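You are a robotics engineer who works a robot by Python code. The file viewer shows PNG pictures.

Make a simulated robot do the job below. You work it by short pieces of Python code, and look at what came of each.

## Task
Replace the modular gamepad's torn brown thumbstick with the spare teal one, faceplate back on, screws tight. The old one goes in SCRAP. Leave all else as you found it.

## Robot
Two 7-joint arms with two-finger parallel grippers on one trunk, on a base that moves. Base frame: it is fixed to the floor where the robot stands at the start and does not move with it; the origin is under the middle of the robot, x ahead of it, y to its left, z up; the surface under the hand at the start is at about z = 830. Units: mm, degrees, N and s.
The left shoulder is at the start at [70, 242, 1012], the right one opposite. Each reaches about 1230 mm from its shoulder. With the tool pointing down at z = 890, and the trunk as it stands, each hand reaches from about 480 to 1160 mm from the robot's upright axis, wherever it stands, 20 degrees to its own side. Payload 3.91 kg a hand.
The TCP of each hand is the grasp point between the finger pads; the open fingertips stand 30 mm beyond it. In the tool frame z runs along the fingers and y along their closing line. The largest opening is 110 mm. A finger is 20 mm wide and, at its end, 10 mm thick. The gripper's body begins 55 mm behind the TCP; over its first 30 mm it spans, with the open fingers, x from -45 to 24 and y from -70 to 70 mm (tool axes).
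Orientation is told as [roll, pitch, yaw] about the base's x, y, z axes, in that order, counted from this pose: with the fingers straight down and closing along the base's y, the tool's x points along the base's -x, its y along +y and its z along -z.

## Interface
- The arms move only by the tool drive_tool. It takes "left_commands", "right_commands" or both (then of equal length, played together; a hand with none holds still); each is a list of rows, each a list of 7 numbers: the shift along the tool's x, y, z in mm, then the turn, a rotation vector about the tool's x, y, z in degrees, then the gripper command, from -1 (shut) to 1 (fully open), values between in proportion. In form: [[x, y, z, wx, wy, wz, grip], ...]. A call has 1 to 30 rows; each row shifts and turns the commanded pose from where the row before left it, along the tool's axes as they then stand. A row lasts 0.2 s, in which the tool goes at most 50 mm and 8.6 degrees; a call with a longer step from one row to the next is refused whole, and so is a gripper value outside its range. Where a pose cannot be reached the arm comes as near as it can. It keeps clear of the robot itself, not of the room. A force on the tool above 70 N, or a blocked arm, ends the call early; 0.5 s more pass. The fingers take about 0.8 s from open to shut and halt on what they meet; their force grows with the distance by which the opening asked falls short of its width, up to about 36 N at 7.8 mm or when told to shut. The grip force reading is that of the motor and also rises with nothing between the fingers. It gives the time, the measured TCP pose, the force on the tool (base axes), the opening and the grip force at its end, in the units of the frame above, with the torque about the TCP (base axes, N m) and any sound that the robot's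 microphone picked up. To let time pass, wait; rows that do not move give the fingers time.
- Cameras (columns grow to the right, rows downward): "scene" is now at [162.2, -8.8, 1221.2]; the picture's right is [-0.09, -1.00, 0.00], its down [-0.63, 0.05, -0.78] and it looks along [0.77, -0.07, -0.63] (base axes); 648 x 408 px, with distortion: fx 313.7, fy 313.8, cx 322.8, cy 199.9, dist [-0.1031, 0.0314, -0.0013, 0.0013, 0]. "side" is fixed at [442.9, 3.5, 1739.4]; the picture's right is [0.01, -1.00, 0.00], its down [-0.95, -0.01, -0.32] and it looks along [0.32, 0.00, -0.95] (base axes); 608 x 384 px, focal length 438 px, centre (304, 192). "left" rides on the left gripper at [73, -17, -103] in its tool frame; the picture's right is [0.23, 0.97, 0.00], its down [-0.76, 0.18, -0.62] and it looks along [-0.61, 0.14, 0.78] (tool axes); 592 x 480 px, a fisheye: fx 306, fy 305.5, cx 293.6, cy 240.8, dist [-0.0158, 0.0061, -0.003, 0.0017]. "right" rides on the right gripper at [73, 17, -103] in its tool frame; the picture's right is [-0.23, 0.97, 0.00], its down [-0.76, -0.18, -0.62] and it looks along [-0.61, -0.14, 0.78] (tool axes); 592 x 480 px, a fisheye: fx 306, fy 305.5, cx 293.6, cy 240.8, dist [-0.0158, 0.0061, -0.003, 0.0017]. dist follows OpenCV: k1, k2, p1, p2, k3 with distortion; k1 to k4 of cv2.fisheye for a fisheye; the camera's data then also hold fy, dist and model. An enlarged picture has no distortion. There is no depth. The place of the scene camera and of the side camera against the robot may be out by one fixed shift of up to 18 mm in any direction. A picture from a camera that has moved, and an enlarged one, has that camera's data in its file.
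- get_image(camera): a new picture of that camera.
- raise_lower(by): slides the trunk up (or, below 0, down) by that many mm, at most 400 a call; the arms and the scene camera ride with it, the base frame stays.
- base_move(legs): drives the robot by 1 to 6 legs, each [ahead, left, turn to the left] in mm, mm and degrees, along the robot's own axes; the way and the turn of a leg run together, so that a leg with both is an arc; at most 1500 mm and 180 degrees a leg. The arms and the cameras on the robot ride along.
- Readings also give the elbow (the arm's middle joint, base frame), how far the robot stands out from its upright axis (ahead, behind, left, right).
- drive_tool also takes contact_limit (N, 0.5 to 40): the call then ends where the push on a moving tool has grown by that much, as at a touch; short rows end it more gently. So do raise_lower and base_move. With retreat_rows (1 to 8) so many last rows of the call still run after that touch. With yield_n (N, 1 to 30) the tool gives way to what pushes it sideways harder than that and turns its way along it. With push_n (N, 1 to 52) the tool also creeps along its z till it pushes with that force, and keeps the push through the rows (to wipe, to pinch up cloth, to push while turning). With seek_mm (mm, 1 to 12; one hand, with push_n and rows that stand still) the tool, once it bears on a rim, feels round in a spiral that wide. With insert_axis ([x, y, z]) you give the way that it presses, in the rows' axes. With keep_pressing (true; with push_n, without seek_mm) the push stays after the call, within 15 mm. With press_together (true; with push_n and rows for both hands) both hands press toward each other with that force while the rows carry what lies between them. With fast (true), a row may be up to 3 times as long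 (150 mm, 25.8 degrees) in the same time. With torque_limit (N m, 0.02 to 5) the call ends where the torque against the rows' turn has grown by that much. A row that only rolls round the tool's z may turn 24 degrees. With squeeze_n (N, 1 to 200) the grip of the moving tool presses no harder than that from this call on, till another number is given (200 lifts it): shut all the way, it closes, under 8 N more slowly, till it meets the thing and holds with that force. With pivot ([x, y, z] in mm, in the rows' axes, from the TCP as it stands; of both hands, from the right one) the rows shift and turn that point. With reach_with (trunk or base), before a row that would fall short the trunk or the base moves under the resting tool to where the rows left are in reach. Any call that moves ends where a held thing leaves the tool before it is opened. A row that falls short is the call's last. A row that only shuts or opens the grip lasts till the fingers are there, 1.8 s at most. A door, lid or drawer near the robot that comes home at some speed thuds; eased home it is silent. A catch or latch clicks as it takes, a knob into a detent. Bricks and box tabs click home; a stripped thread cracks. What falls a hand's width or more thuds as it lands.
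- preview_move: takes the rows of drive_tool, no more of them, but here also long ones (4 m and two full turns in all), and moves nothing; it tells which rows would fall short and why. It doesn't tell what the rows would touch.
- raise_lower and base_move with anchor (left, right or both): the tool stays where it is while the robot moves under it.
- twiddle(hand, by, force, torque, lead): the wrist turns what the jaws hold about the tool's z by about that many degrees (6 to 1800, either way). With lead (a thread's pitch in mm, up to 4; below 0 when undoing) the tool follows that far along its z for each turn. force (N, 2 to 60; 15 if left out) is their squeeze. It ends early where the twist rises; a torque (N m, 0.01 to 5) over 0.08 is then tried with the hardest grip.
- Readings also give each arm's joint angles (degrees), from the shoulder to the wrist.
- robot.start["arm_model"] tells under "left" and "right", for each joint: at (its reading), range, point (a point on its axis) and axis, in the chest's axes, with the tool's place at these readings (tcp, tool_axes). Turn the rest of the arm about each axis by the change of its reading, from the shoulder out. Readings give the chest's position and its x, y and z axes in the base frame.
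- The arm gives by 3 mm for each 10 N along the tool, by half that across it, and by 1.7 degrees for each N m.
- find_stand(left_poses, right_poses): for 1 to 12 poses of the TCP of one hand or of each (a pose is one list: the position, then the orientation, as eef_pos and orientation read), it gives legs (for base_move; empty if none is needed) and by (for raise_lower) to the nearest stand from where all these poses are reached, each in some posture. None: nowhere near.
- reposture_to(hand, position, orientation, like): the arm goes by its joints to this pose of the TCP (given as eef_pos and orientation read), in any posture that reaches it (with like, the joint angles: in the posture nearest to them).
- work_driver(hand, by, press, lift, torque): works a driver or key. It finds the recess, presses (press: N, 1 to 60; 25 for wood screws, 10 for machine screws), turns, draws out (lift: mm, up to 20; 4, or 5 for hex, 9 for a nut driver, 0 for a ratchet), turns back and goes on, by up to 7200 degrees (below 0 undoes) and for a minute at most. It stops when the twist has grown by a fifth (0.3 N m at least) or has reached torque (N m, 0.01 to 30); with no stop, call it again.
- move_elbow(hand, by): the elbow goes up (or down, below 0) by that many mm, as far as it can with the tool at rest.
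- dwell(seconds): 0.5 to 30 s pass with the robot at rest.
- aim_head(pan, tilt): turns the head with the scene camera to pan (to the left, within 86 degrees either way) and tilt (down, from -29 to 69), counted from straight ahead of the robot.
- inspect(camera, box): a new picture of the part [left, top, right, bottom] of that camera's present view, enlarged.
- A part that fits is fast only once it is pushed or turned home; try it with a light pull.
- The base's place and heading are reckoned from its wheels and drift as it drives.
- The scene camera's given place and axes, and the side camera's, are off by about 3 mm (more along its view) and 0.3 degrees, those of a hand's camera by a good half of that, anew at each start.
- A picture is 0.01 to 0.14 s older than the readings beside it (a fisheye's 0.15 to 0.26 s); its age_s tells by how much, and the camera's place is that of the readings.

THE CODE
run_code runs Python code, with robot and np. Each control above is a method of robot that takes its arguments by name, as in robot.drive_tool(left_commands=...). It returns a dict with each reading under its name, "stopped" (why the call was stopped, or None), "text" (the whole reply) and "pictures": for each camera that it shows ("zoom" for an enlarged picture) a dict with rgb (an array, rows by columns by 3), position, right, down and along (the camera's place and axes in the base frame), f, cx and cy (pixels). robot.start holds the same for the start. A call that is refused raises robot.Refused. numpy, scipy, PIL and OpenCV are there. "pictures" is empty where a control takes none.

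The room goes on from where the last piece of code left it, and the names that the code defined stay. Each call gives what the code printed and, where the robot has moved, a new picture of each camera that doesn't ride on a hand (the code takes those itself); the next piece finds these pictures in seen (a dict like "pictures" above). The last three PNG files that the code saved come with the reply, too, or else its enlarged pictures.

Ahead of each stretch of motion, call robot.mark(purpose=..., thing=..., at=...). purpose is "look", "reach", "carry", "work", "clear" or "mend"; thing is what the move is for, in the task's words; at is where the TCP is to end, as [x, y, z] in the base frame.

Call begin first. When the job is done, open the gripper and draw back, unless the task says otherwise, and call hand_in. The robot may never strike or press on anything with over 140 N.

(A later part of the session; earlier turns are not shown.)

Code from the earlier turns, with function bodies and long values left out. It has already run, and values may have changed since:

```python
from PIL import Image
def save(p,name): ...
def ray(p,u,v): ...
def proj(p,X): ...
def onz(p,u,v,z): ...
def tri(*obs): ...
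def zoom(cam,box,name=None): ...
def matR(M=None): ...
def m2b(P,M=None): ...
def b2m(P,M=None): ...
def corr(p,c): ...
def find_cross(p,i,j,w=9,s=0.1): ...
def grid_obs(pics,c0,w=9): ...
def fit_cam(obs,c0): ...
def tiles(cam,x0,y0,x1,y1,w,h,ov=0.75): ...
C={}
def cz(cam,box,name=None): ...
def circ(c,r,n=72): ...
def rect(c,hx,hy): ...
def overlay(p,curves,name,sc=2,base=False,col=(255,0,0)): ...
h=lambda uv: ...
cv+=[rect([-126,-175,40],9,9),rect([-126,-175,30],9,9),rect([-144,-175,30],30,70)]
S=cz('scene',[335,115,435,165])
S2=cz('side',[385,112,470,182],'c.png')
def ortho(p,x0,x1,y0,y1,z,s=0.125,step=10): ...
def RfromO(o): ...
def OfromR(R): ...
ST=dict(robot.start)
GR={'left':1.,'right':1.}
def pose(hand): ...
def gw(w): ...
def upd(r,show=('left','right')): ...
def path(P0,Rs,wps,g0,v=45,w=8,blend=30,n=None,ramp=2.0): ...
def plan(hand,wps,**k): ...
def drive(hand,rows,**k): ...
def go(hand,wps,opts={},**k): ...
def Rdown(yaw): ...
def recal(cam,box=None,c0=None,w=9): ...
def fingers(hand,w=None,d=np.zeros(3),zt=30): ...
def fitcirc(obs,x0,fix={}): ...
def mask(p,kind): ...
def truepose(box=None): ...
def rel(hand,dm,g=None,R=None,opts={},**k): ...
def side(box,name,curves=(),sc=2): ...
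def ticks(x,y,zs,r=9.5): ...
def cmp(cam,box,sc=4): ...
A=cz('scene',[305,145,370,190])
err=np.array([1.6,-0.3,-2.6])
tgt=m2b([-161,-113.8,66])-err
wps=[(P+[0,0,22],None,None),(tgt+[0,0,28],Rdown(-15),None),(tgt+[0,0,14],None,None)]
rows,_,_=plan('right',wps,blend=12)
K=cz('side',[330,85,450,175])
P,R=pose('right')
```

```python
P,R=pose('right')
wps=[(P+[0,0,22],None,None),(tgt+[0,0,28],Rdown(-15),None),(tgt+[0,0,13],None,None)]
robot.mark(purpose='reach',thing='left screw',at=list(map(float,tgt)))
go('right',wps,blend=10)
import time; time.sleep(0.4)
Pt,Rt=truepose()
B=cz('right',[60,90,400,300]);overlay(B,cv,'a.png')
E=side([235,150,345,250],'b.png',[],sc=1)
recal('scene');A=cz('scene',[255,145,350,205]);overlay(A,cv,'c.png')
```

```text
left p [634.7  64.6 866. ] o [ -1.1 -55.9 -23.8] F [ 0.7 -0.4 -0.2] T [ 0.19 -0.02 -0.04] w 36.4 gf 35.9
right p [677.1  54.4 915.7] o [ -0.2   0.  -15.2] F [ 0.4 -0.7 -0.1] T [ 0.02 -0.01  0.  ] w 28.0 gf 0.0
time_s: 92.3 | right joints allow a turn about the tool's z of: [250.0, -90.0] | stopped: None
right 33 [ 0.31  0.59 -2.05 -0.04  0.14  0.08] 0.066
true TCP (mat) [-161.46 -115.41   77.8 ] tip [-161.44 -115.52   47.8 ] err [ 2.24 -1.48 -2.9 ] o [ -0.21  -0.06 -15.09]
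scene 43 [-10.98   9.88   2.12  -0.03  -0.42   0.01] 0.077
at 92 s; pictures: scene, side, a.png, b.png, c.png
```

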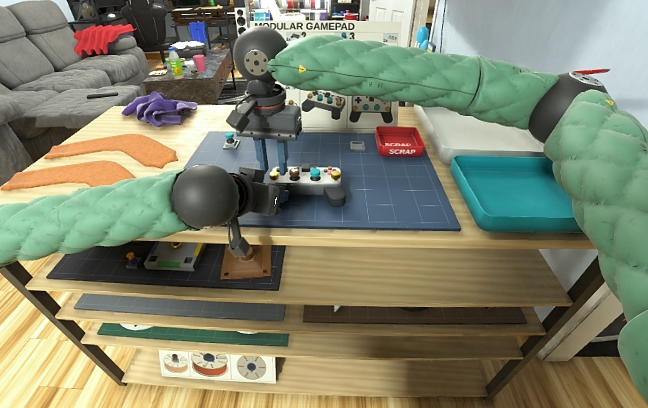

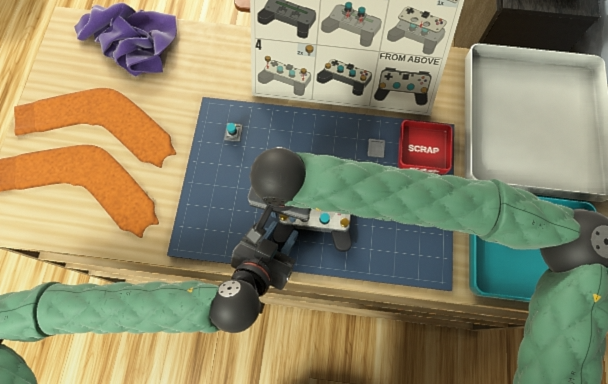

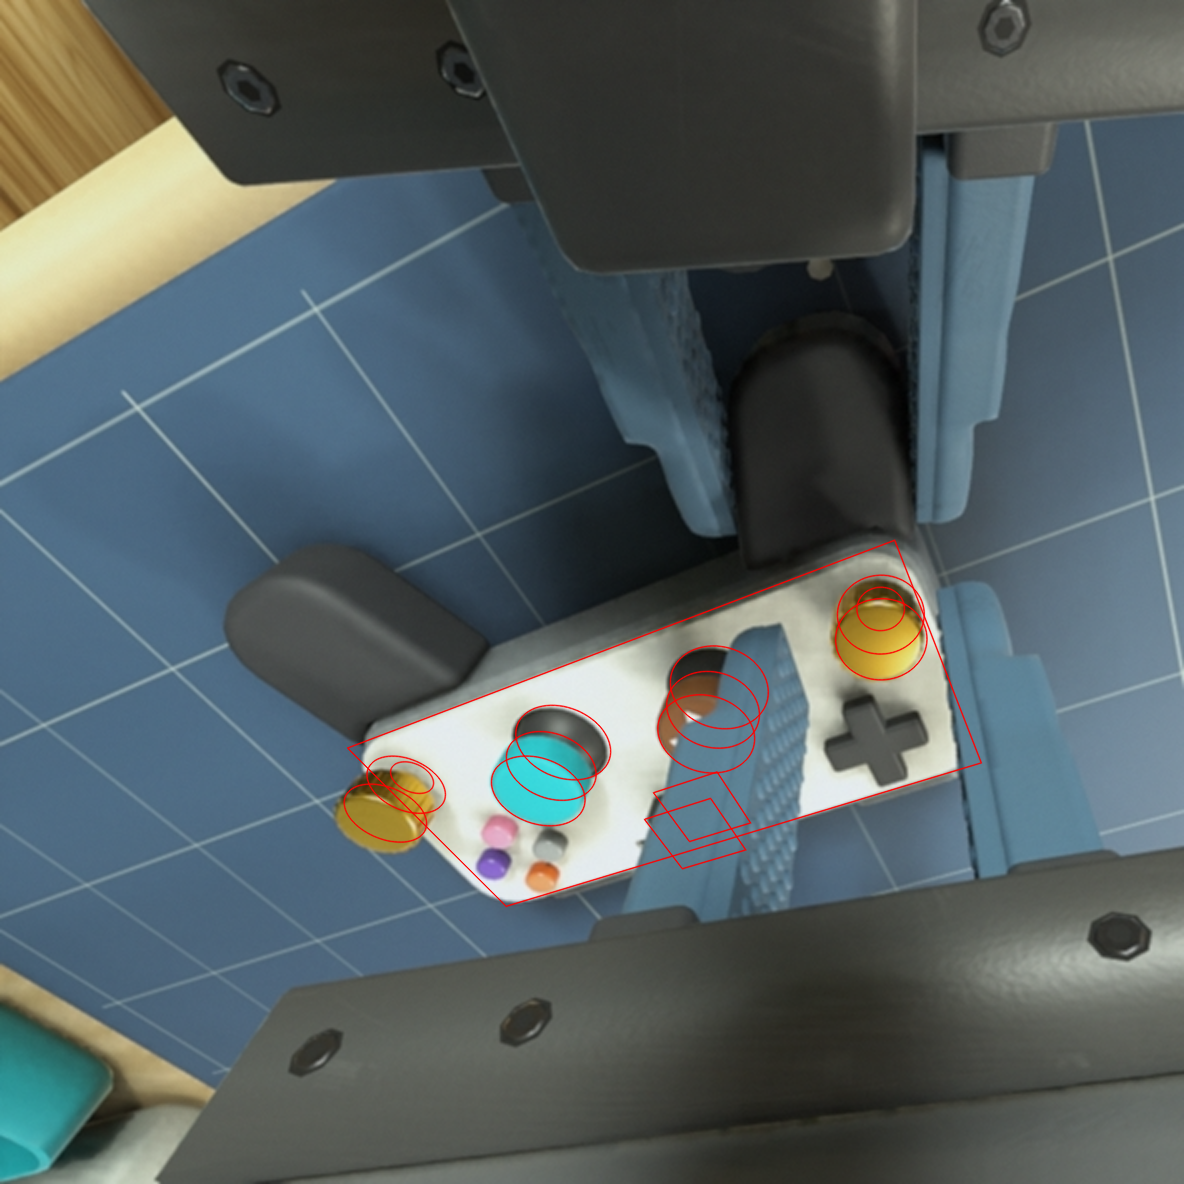

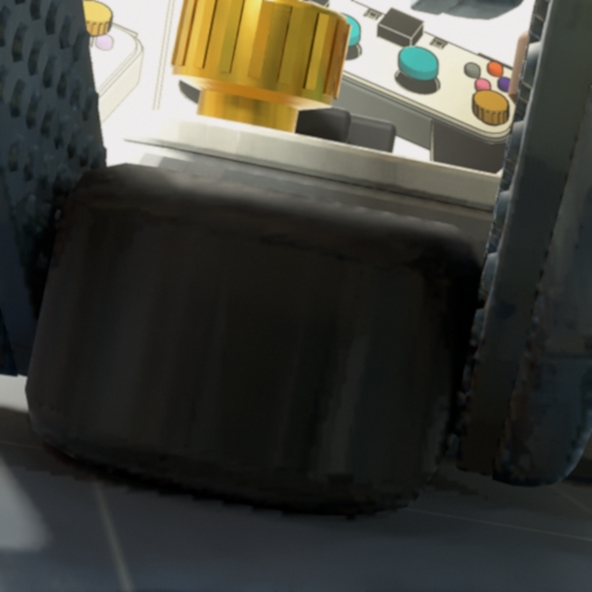

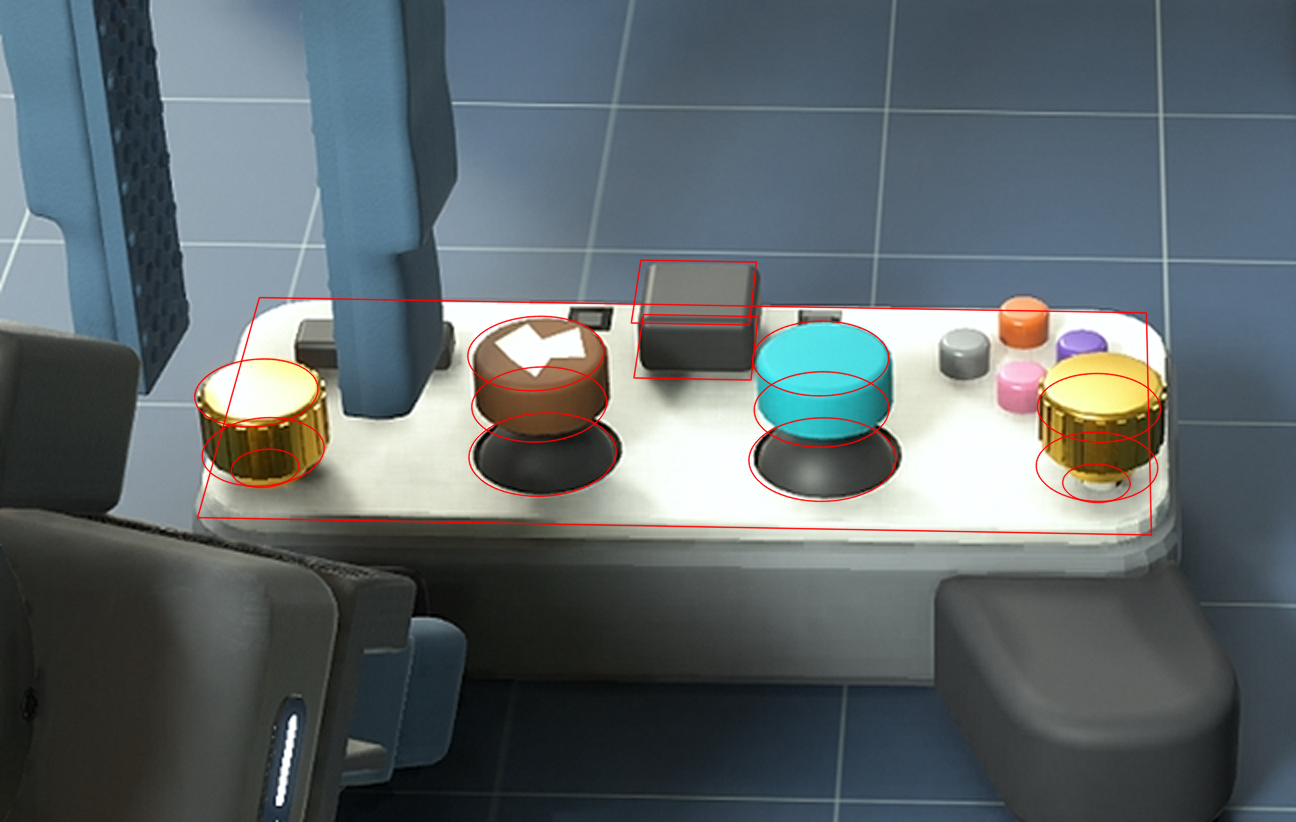

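```python
rel('right',[0.6,2.0,-11.5],gw(28),v=10)
time.sleep(0.3);Pt,Rt=truepose()
tip=b2m(Pt+30*Rt[:,2])
if np.linalg.norm(tip[:2]-[-160.8,-113.5])<1.5 and 35.2<tip[2]<38.5:
    robot.mark(purpose='work',thing='left screw (undo)',at=list(map(float,tgt+[0,0,6])))
    r=upd(robot.twiddle(hand='right',by=-1800,force=18,torque=0.6,lead=-0.8));print(ST['right_elbow'],ST['right_joint angles'])
E=side([245,195,345,285],'a.png',[],sc=1)
recal('scene');A=cz('scene',[255,145,350,205]);overlay(A,cv,'c.png')
```

```text
left p [634.7  64.5 866. ] o [ -1.  -55.9 -23.7] F [ 1.2 -0.8 -0.2] T [ 0.22 -0.09  0.  ] w 36.4 gf 36.0
right p [678.5  55.6 904.9] o [ -0.2   0.  -15.1] F [ 0.4  0.1 -0.1] T [ 0.    0.01 -0.05] w 28.0 gf 0.1
time_s: 93.5 | right joints allow a turn about the tool's z of: [250.0, -90.0] | stopped: None
right 31 [-0.16 -0.39 -1.39  0.08  0.08 -0.05] 0.058
true TCP (mat) [-160.59 -113.99   68.05] tip [-160.55 -114.03   38.05] err [ 1.87 -1.37 -1.85] o [ -0.08  -0.09 -15.12]
left p [634.4  64.7 866.4] o [  0.5 -55.3 -25.4] F [-1.3 -0.1 -2.1] T [ 0.18  0.13 -0.05] w 36.4 gf 36.0
right p [679.   54.3 910.3] o [ 0.4  0.3 55.1] F [-1.   0.2 -0.2] T [ 0.01  0.01 -0.05] w 26.6 gf 0.0
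time_s: 160.8 | fingers rolled: -1330.0 | strokes: 8 | stopped: None
[581.3, -433.1, 1019.4] [88.9, 24.3, -79.4, 107.9, -87.9, 99.7, -151.3]
scene 42 [-10.96   9.97   2.04  -0.04  -0.43   0.01] 0.072
at 161 s; pictures: scene, side, a.png, c.png
```

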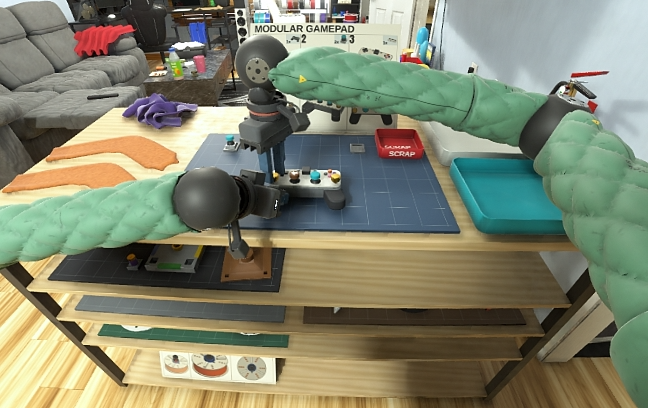

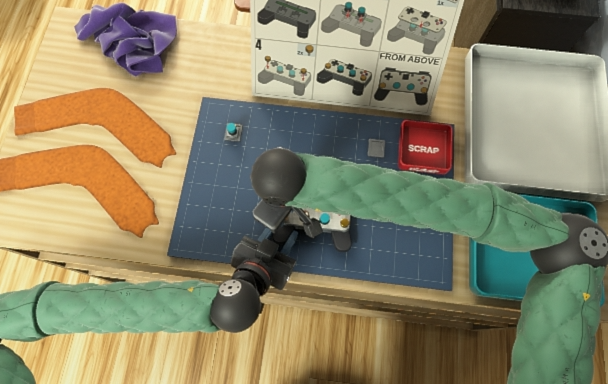

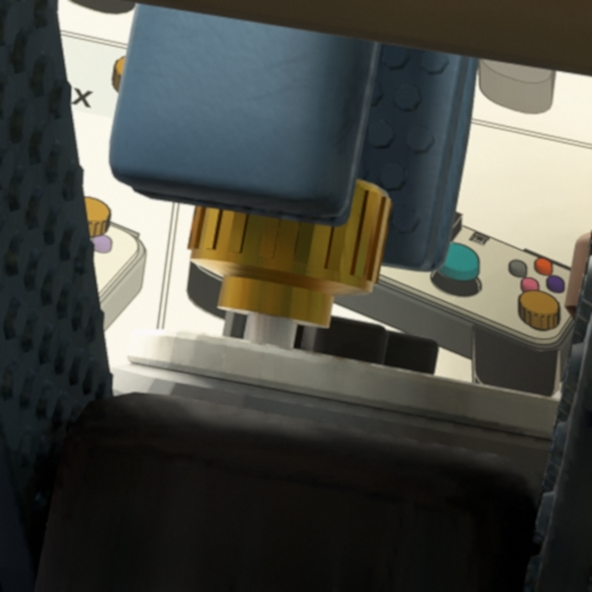

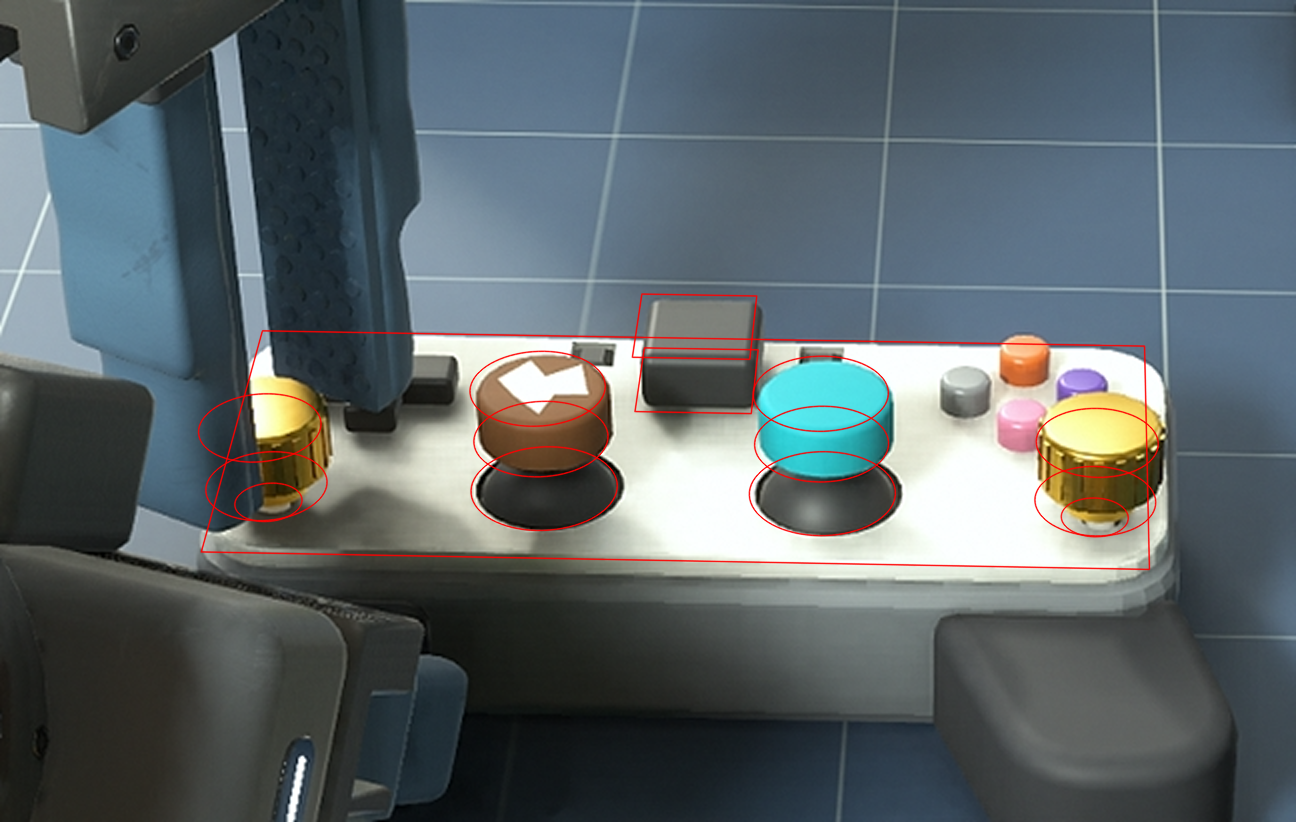

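```python
r=upd(robot.twiddle(hand='right',by=-450,force=15,lead=-0.8));print(ST['right_elbow'],ST['right_joint angles'])
E=side([245,195,345,285],'a.png',[],sc=1)
```

```text
left p [633.1  65.8 864.7] o [  0.8 -55.2 -25.5] F [-0.6  0.2 -2.1] T [ 0.17  0.13 -0.01] w 36.4 gf 36.2
right p [677.9  55.5 914.1] o [ 0.2  0.3 55.3] F [-0.7 -1.   0.1] T [-0.01  0.04 -0.02] w 17.2 gf 13.3
time_s: 172.3 | fingers rolled: -180.0 | strokes: 2 | stopped: it has come off its thread and is still held | stopped: it has come off its thread and is still held
[579.0, -433.5, 1024.2] [89.9, 24.2, -79.6, 107.7, -87.2, 99.9, -151.5]
at 172 s; pictures: scene, side, a.png
```

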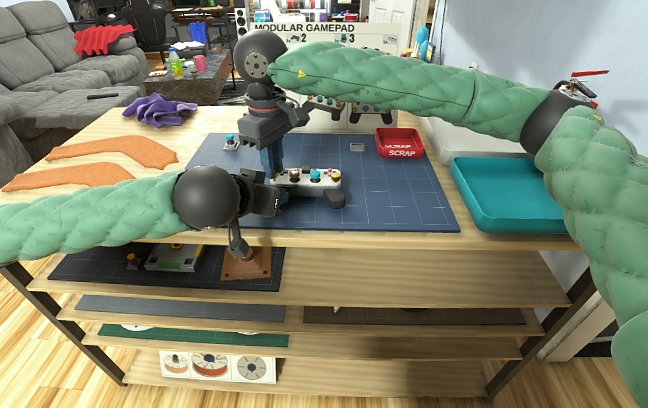

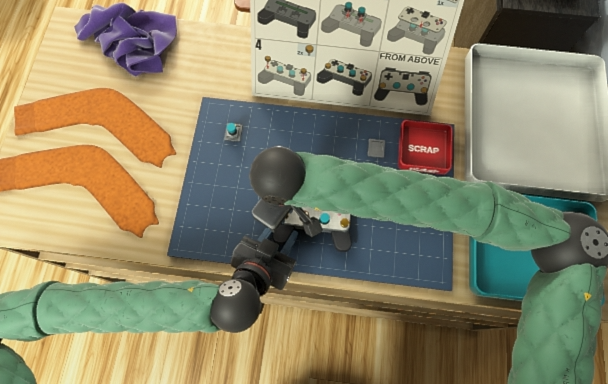

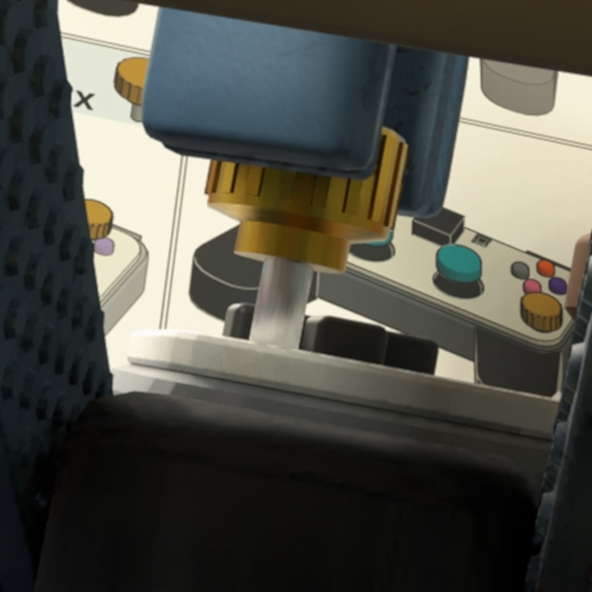

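```python
P,R=pose('right')
robot.mark(purpose='carry',thing='left screw (left loose in its faceplate hole)',at=list(map(float,P-[0,0,4.6])))
drive('right',[[0,0,2.3,0,0,0,-1],[0,0,2.3,0,0,0,-1],[0,0,0,0,0,0,-1]],contact_limit=4)
time.sleep(0.3)
E=side([245,195,345,285],'a.png',[],sc=1)
```

```text
left p [632.9  65.5 864.7] o [  0.8 -55.3 -25.6] F [ 0.9 -1.9 -2.5] T [ 0.08  0.1  -0.08] w 36.4 gf 35.7
right p [678.7  54.7 910.2] o [ 0.2  0.3 55.2] F [-0.6  1.7 -0.9] T [0.01 0.04 0.  ] w 17.2 gf 13.4
time_s: 173.1 | right joints allow a turn about the tool's z of: [320.0, -20.0] | stopped: None
at 173 s; pictures: scene, side, a.png
```

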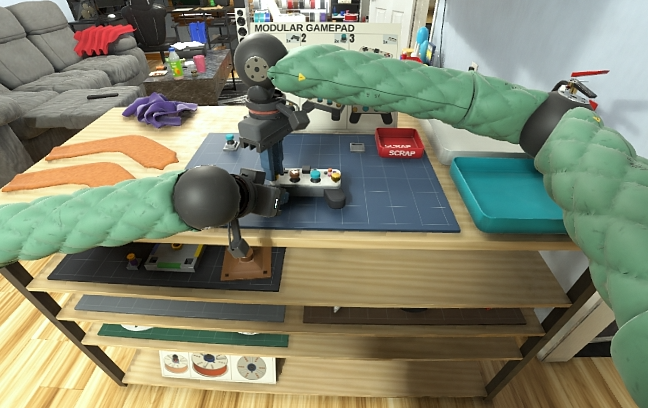

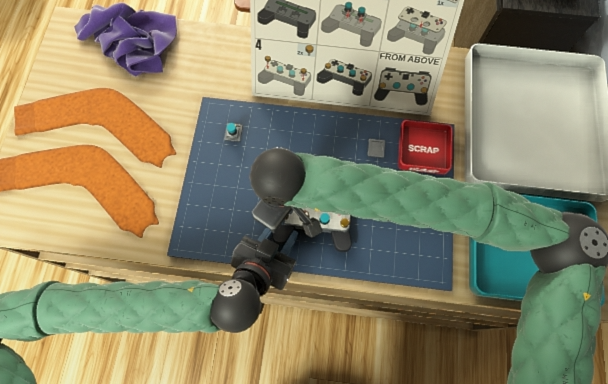

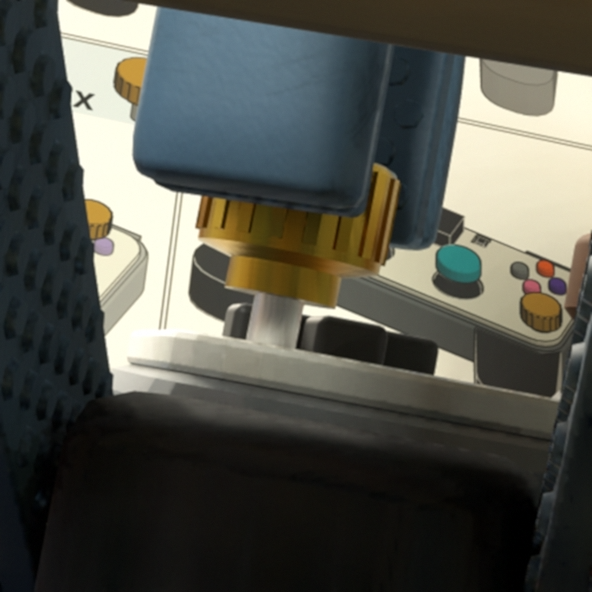

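```python
P,R=pose('right')
err=np.array([1.9,-1.0,-2.4])
tb=m2b([-126,-175.7,62])-err
robot.mark(purpose='clear',thing='left screw',at=list(map(float,P+[0,0,18])))
drive('right',[[0,0,0,0,0,0,gw(27)]])
robot.mark(purpose='reach',thing='faceplate (by its middle block)',at=list(map(float,tb)))
wps=[(P+[0,0,18],None,None),(tb+[0,0,32],Rdown(-96.6),None),(tb+[0,0,14],None,None)]
go('right',wps,blend=8,w=8.4)
time.sleep(0.3)
Pt,Rt=truepose()
B=cz('right',[90,30,420,280]);overlay(B,cv,'a.png')
E=side([90,170,350,290],'b.png',[],sc=2)
recal('scene');A=cz('scene',[255,145,350,205]);overlay(A,cv,'c.png')
```

```text
left p [633.1  65.6 864.7] o [  0.6 -55.2 -25.4] F [-0.2 -0.2 -2.7] T [ 0.08  0.09 -0.12] w 36.4 gf 35.3
right p [678.2  55.2 910.3] o [ 0.2  0.3 55.2] F [0.7 0.4 0.3] T [ 0.    0.01 -0.02] w 26.7 gf 0.1
time_s: 173.7 | right joints allow a turn about the tool's z of: [320.0, -20.0] | stopped: None
left p [633.   65.8 864.5] o [  0.5 -55.4 -25.4] F [ 0.  -0.3 -1.8] T [ 0.12  0.1  -0.07] w 36.4 gf 35.2
right p [705.   -9.5 912.9] o [  0.    0.1 -96.5] F [0.1 0.  0.7] T [ 0.01 -0.01  0.02] w 26.7 gf 0.1
time_s: 178.4 | right joints allow a turn about the tool's z of: [180.0, -160.0] | stopped: None
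right 25 [ 2.1  -0.71 -0.11  0.07 -0.15 -0.15] 0.047
true TCP (mat) [-125.95 -176.34   76.73] tip [-125.84 -176.35   46.73] err [ 2.61 -2.2  -1.17] o [  0.21  -0.   -96.62]
scene 43 [-11.05   9.76   2.1   -0.02  -0.42   0.02] 0.075
at 178 s; pictures: scene, side, a.png, b.png, c.png
```

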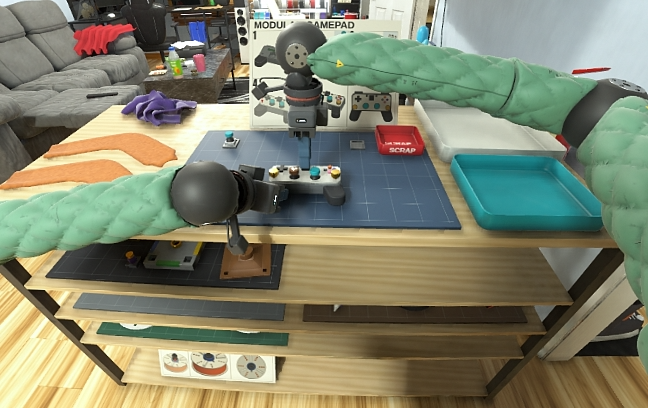

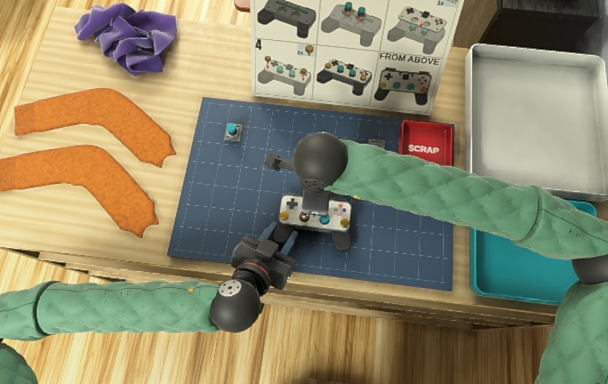

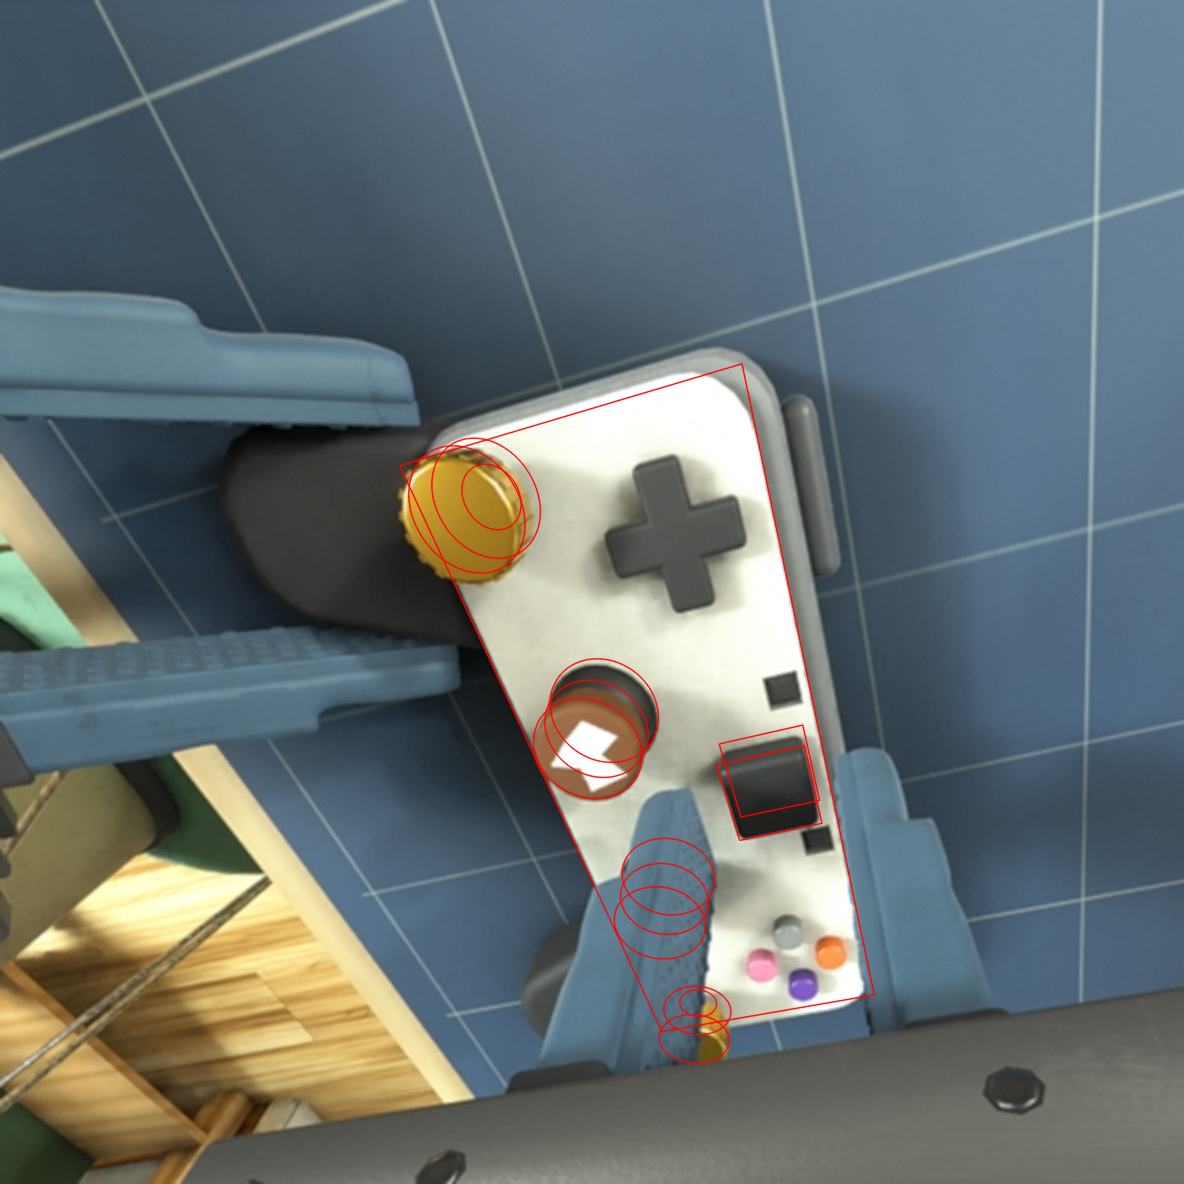

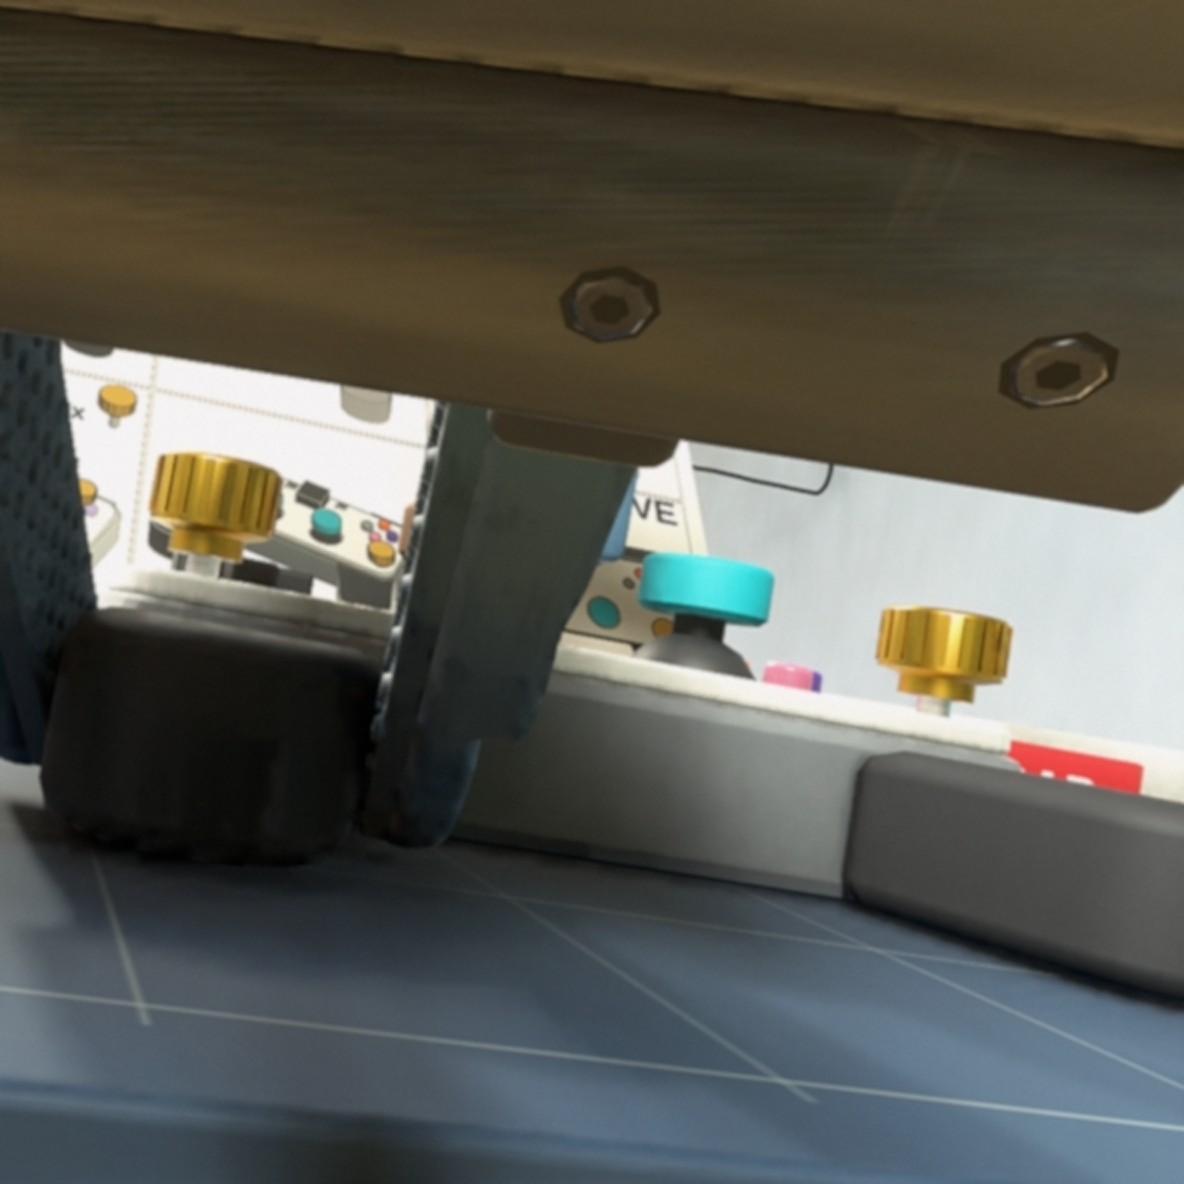

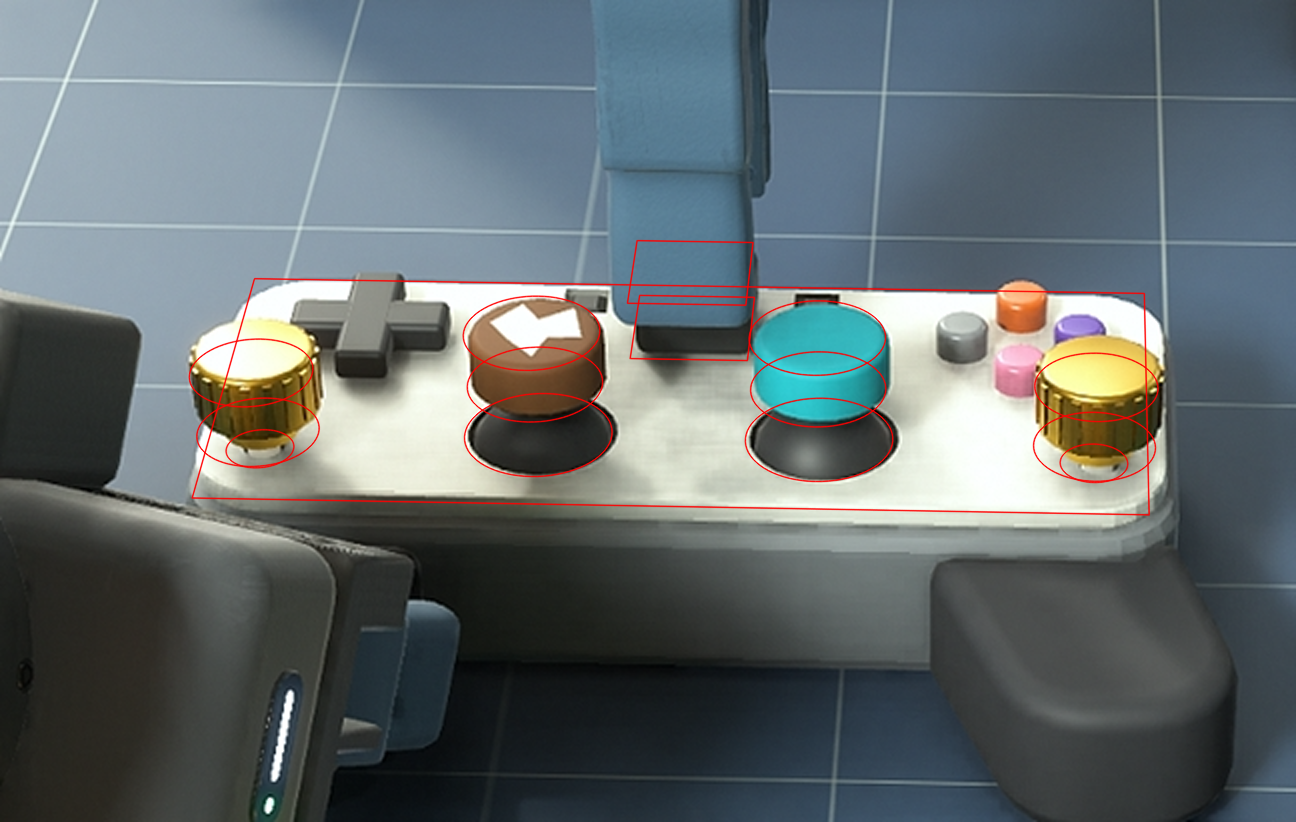

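```python
rel('right',[-0.1,0.7,-15.0],gw(26.7),v=10)
drive('right',[[0,0,0,0,0,0,-1]],squeeze_n=200)
time.sleep(0.3)
Pt,Rt=truepose(); P_seat,R_seat=Pt,Rt
B0=cz('right',[150,60,400,270]);overlay(B0,cv,'a.png')
P,R=pose('right')
robot.mark(purpose='carry',thing='faceplate with its loose screws (off, onto the empty nest)',at=list(map(float,m2b([30,-270,41]))))
drive('right',[[0,0,-1.75,0,0,0,-1]]*4,contact_limit=8)
time.sleep(0.3)
Pt,Rt=truepose()
B=cz('right',[150,60,400,270]);overlay(B,cv,'b.png')
E=side([90,170,350,290],'c.png',[],sc=2)
```

```text
left p [633.   65.7 864.7] o [  0.5 -55.4 -25.4] F [-1.4 -0.6 -2.7] T [ 0.12  0.07 -0.03] w 36.4 gf 35.8
right p [706.7  -9.6 899.4] o [  0.    0.1 -96.5] F [1.4 1.2 0.8] T [ 0.   -0.01  0.  ] w 26.6 gf 0.1
time_s: 179.4 | right joints allow a turn about the tool's z of: [180.0, -160.0] | stopped: None
left p [633.   65.7 864.6] o [  0.5 -55.4 -25.4] F [ 0.1 -1.2 -2.8] T [ 0.12  0.12 -0.03] w 36.4 gf 36.3
right p [706.6  -9.6 899.3] o [  0.    0.1 -96.5] F [0.  0.6 1.9] T [ 0.   -0.02 -0.03] w 16.9 gf 35.7
time_s: 180.2 | right joints allow a turn about the tool's z of: [180.0, -160.0] | stopped: None
right 25 [ 2.83  2.58 -1.77  0.19 -0.04 -0.11] 0.041
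true TCP (mat) [-126.28 -174.67   60.77] tip [-126.24 -174.62   30.77] err [ 0.88 -0.4  -3.53] o [  0.08   0.1  -96.58]
left p [634.2  66.  867.6] o [  0.9 -55.4 -25.6] F [ 0.6 -1.7  0.1] T [ 0.16  0.02 -0.03] w 36.4 gf 35.5
right p [705.5  -9.5 902.9] o [  0.2  -0.3 -96.5] F [ 0.3  0.9 -4.6] T [-0.17 -0.08 -0.01] w 16.9 gf 35.9
time_s: 181.3 | right joints allow a turn about the tool's z of: [180.0, -160.0] | stopped: None
right 25 [ 2.72  1.15 -2.06  0.27  0.01  0.04] 0.039
true TCP (mat) [-126.15 -175.17   65.15] tip [-126.03 -175.28   35.15] err [ 2.05 -1.01 -2.75] o [  0.22  -0.22 -96.43]
at 181 s; pictures: scene, side, a.png, b.png, c.png
```

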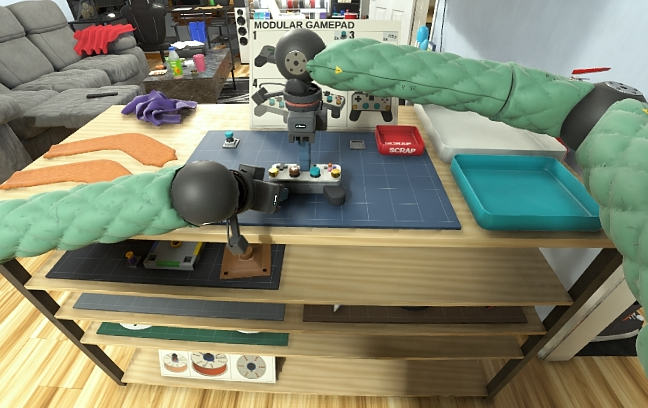

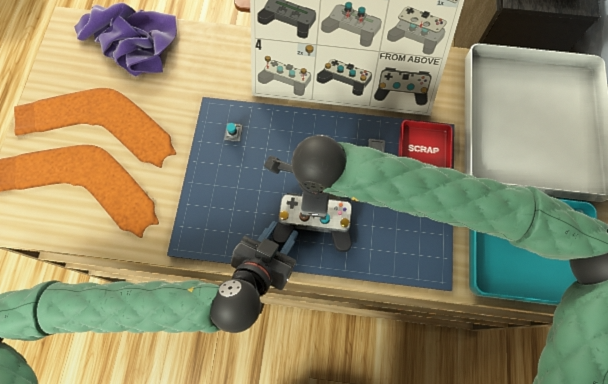

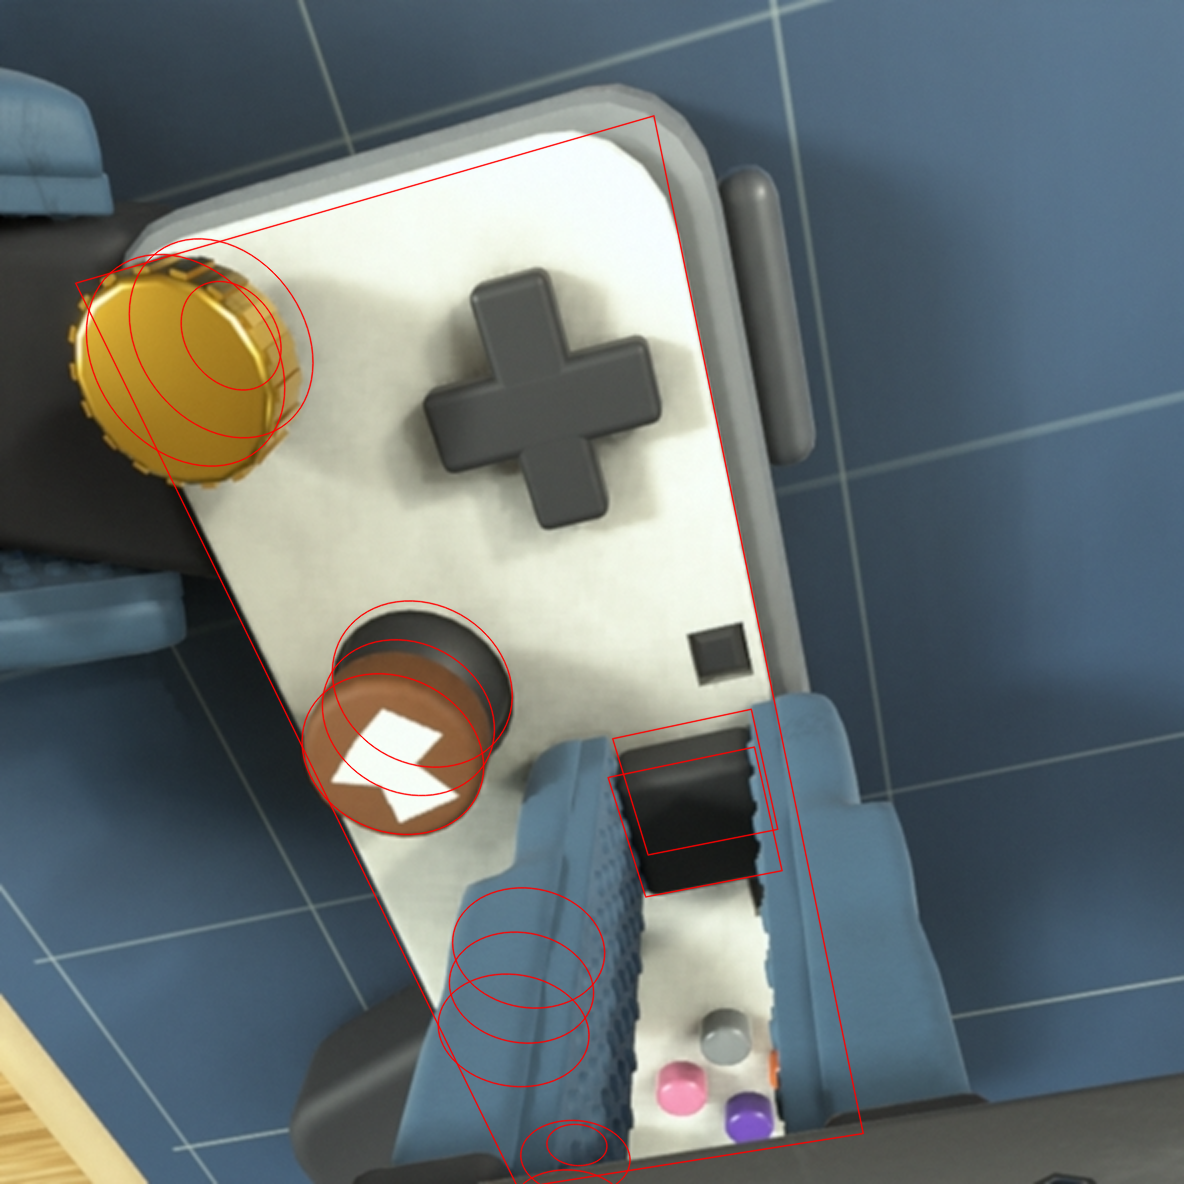

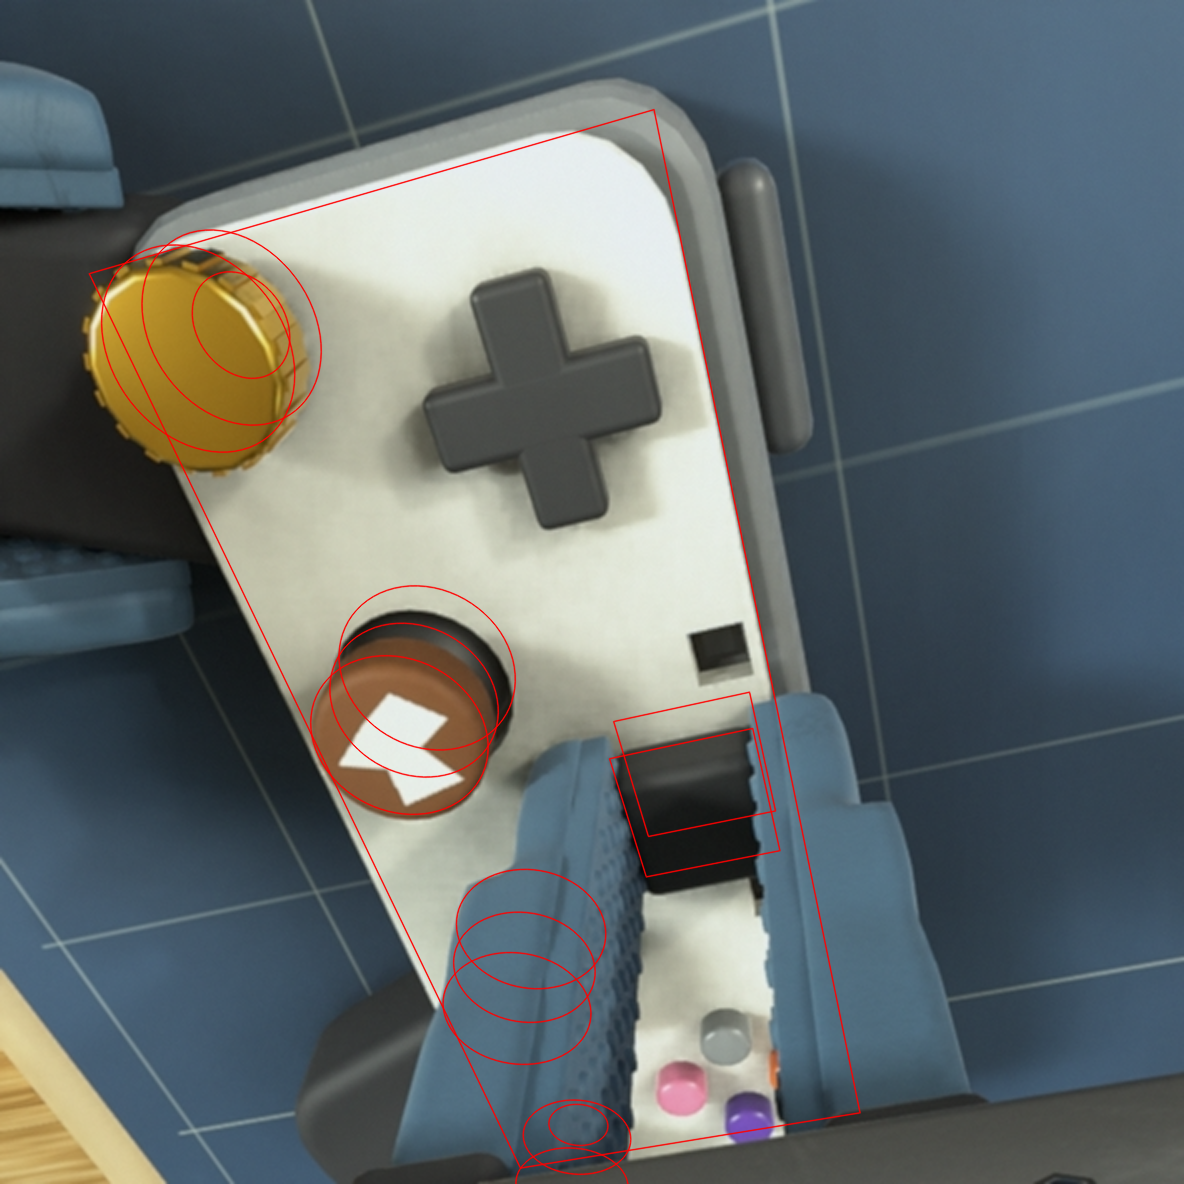

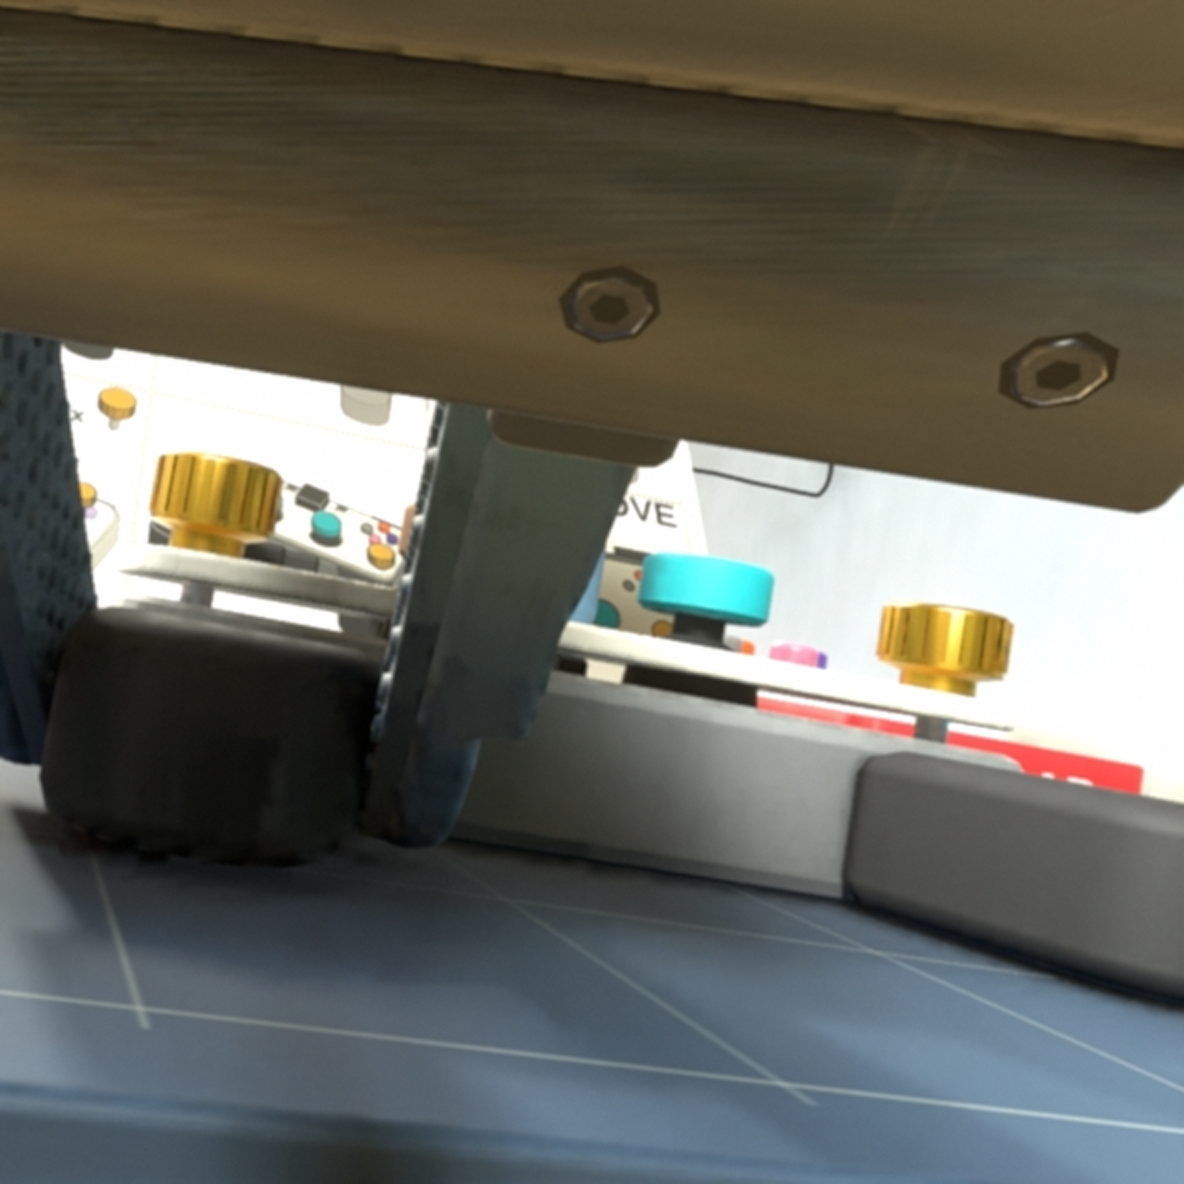

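```python
r=upd(robot.dwell(seconds=0.6));print(r['left_mean force'],r['right_mean force'])
E=side([245,195,345,285],'a.png',[],sc=2)
E=side([80,175,170,255],'b.png',[],sc=2)
```

```text
left p [633.4  64.7 866.7] o [  0.6 -55.4 -25.4] F [-0.1  0.3 -1.9] T [ 0.12  0.11 -0.03] w 36.4 gf 35.8
right p [706.5 -10.  905.2] o [  0.    0.  -96.6] F [-0.1  0.4 -1.2] T [-0.03  0.01 -0.03] w 16.9 gf 35.9
time_s: 181.9 | stopped: None
[-0.52, -0.16, -1.71] [0.3, 0.39, -1.2]
at 182 s; pictures: scene, side, a.png, b.png
```

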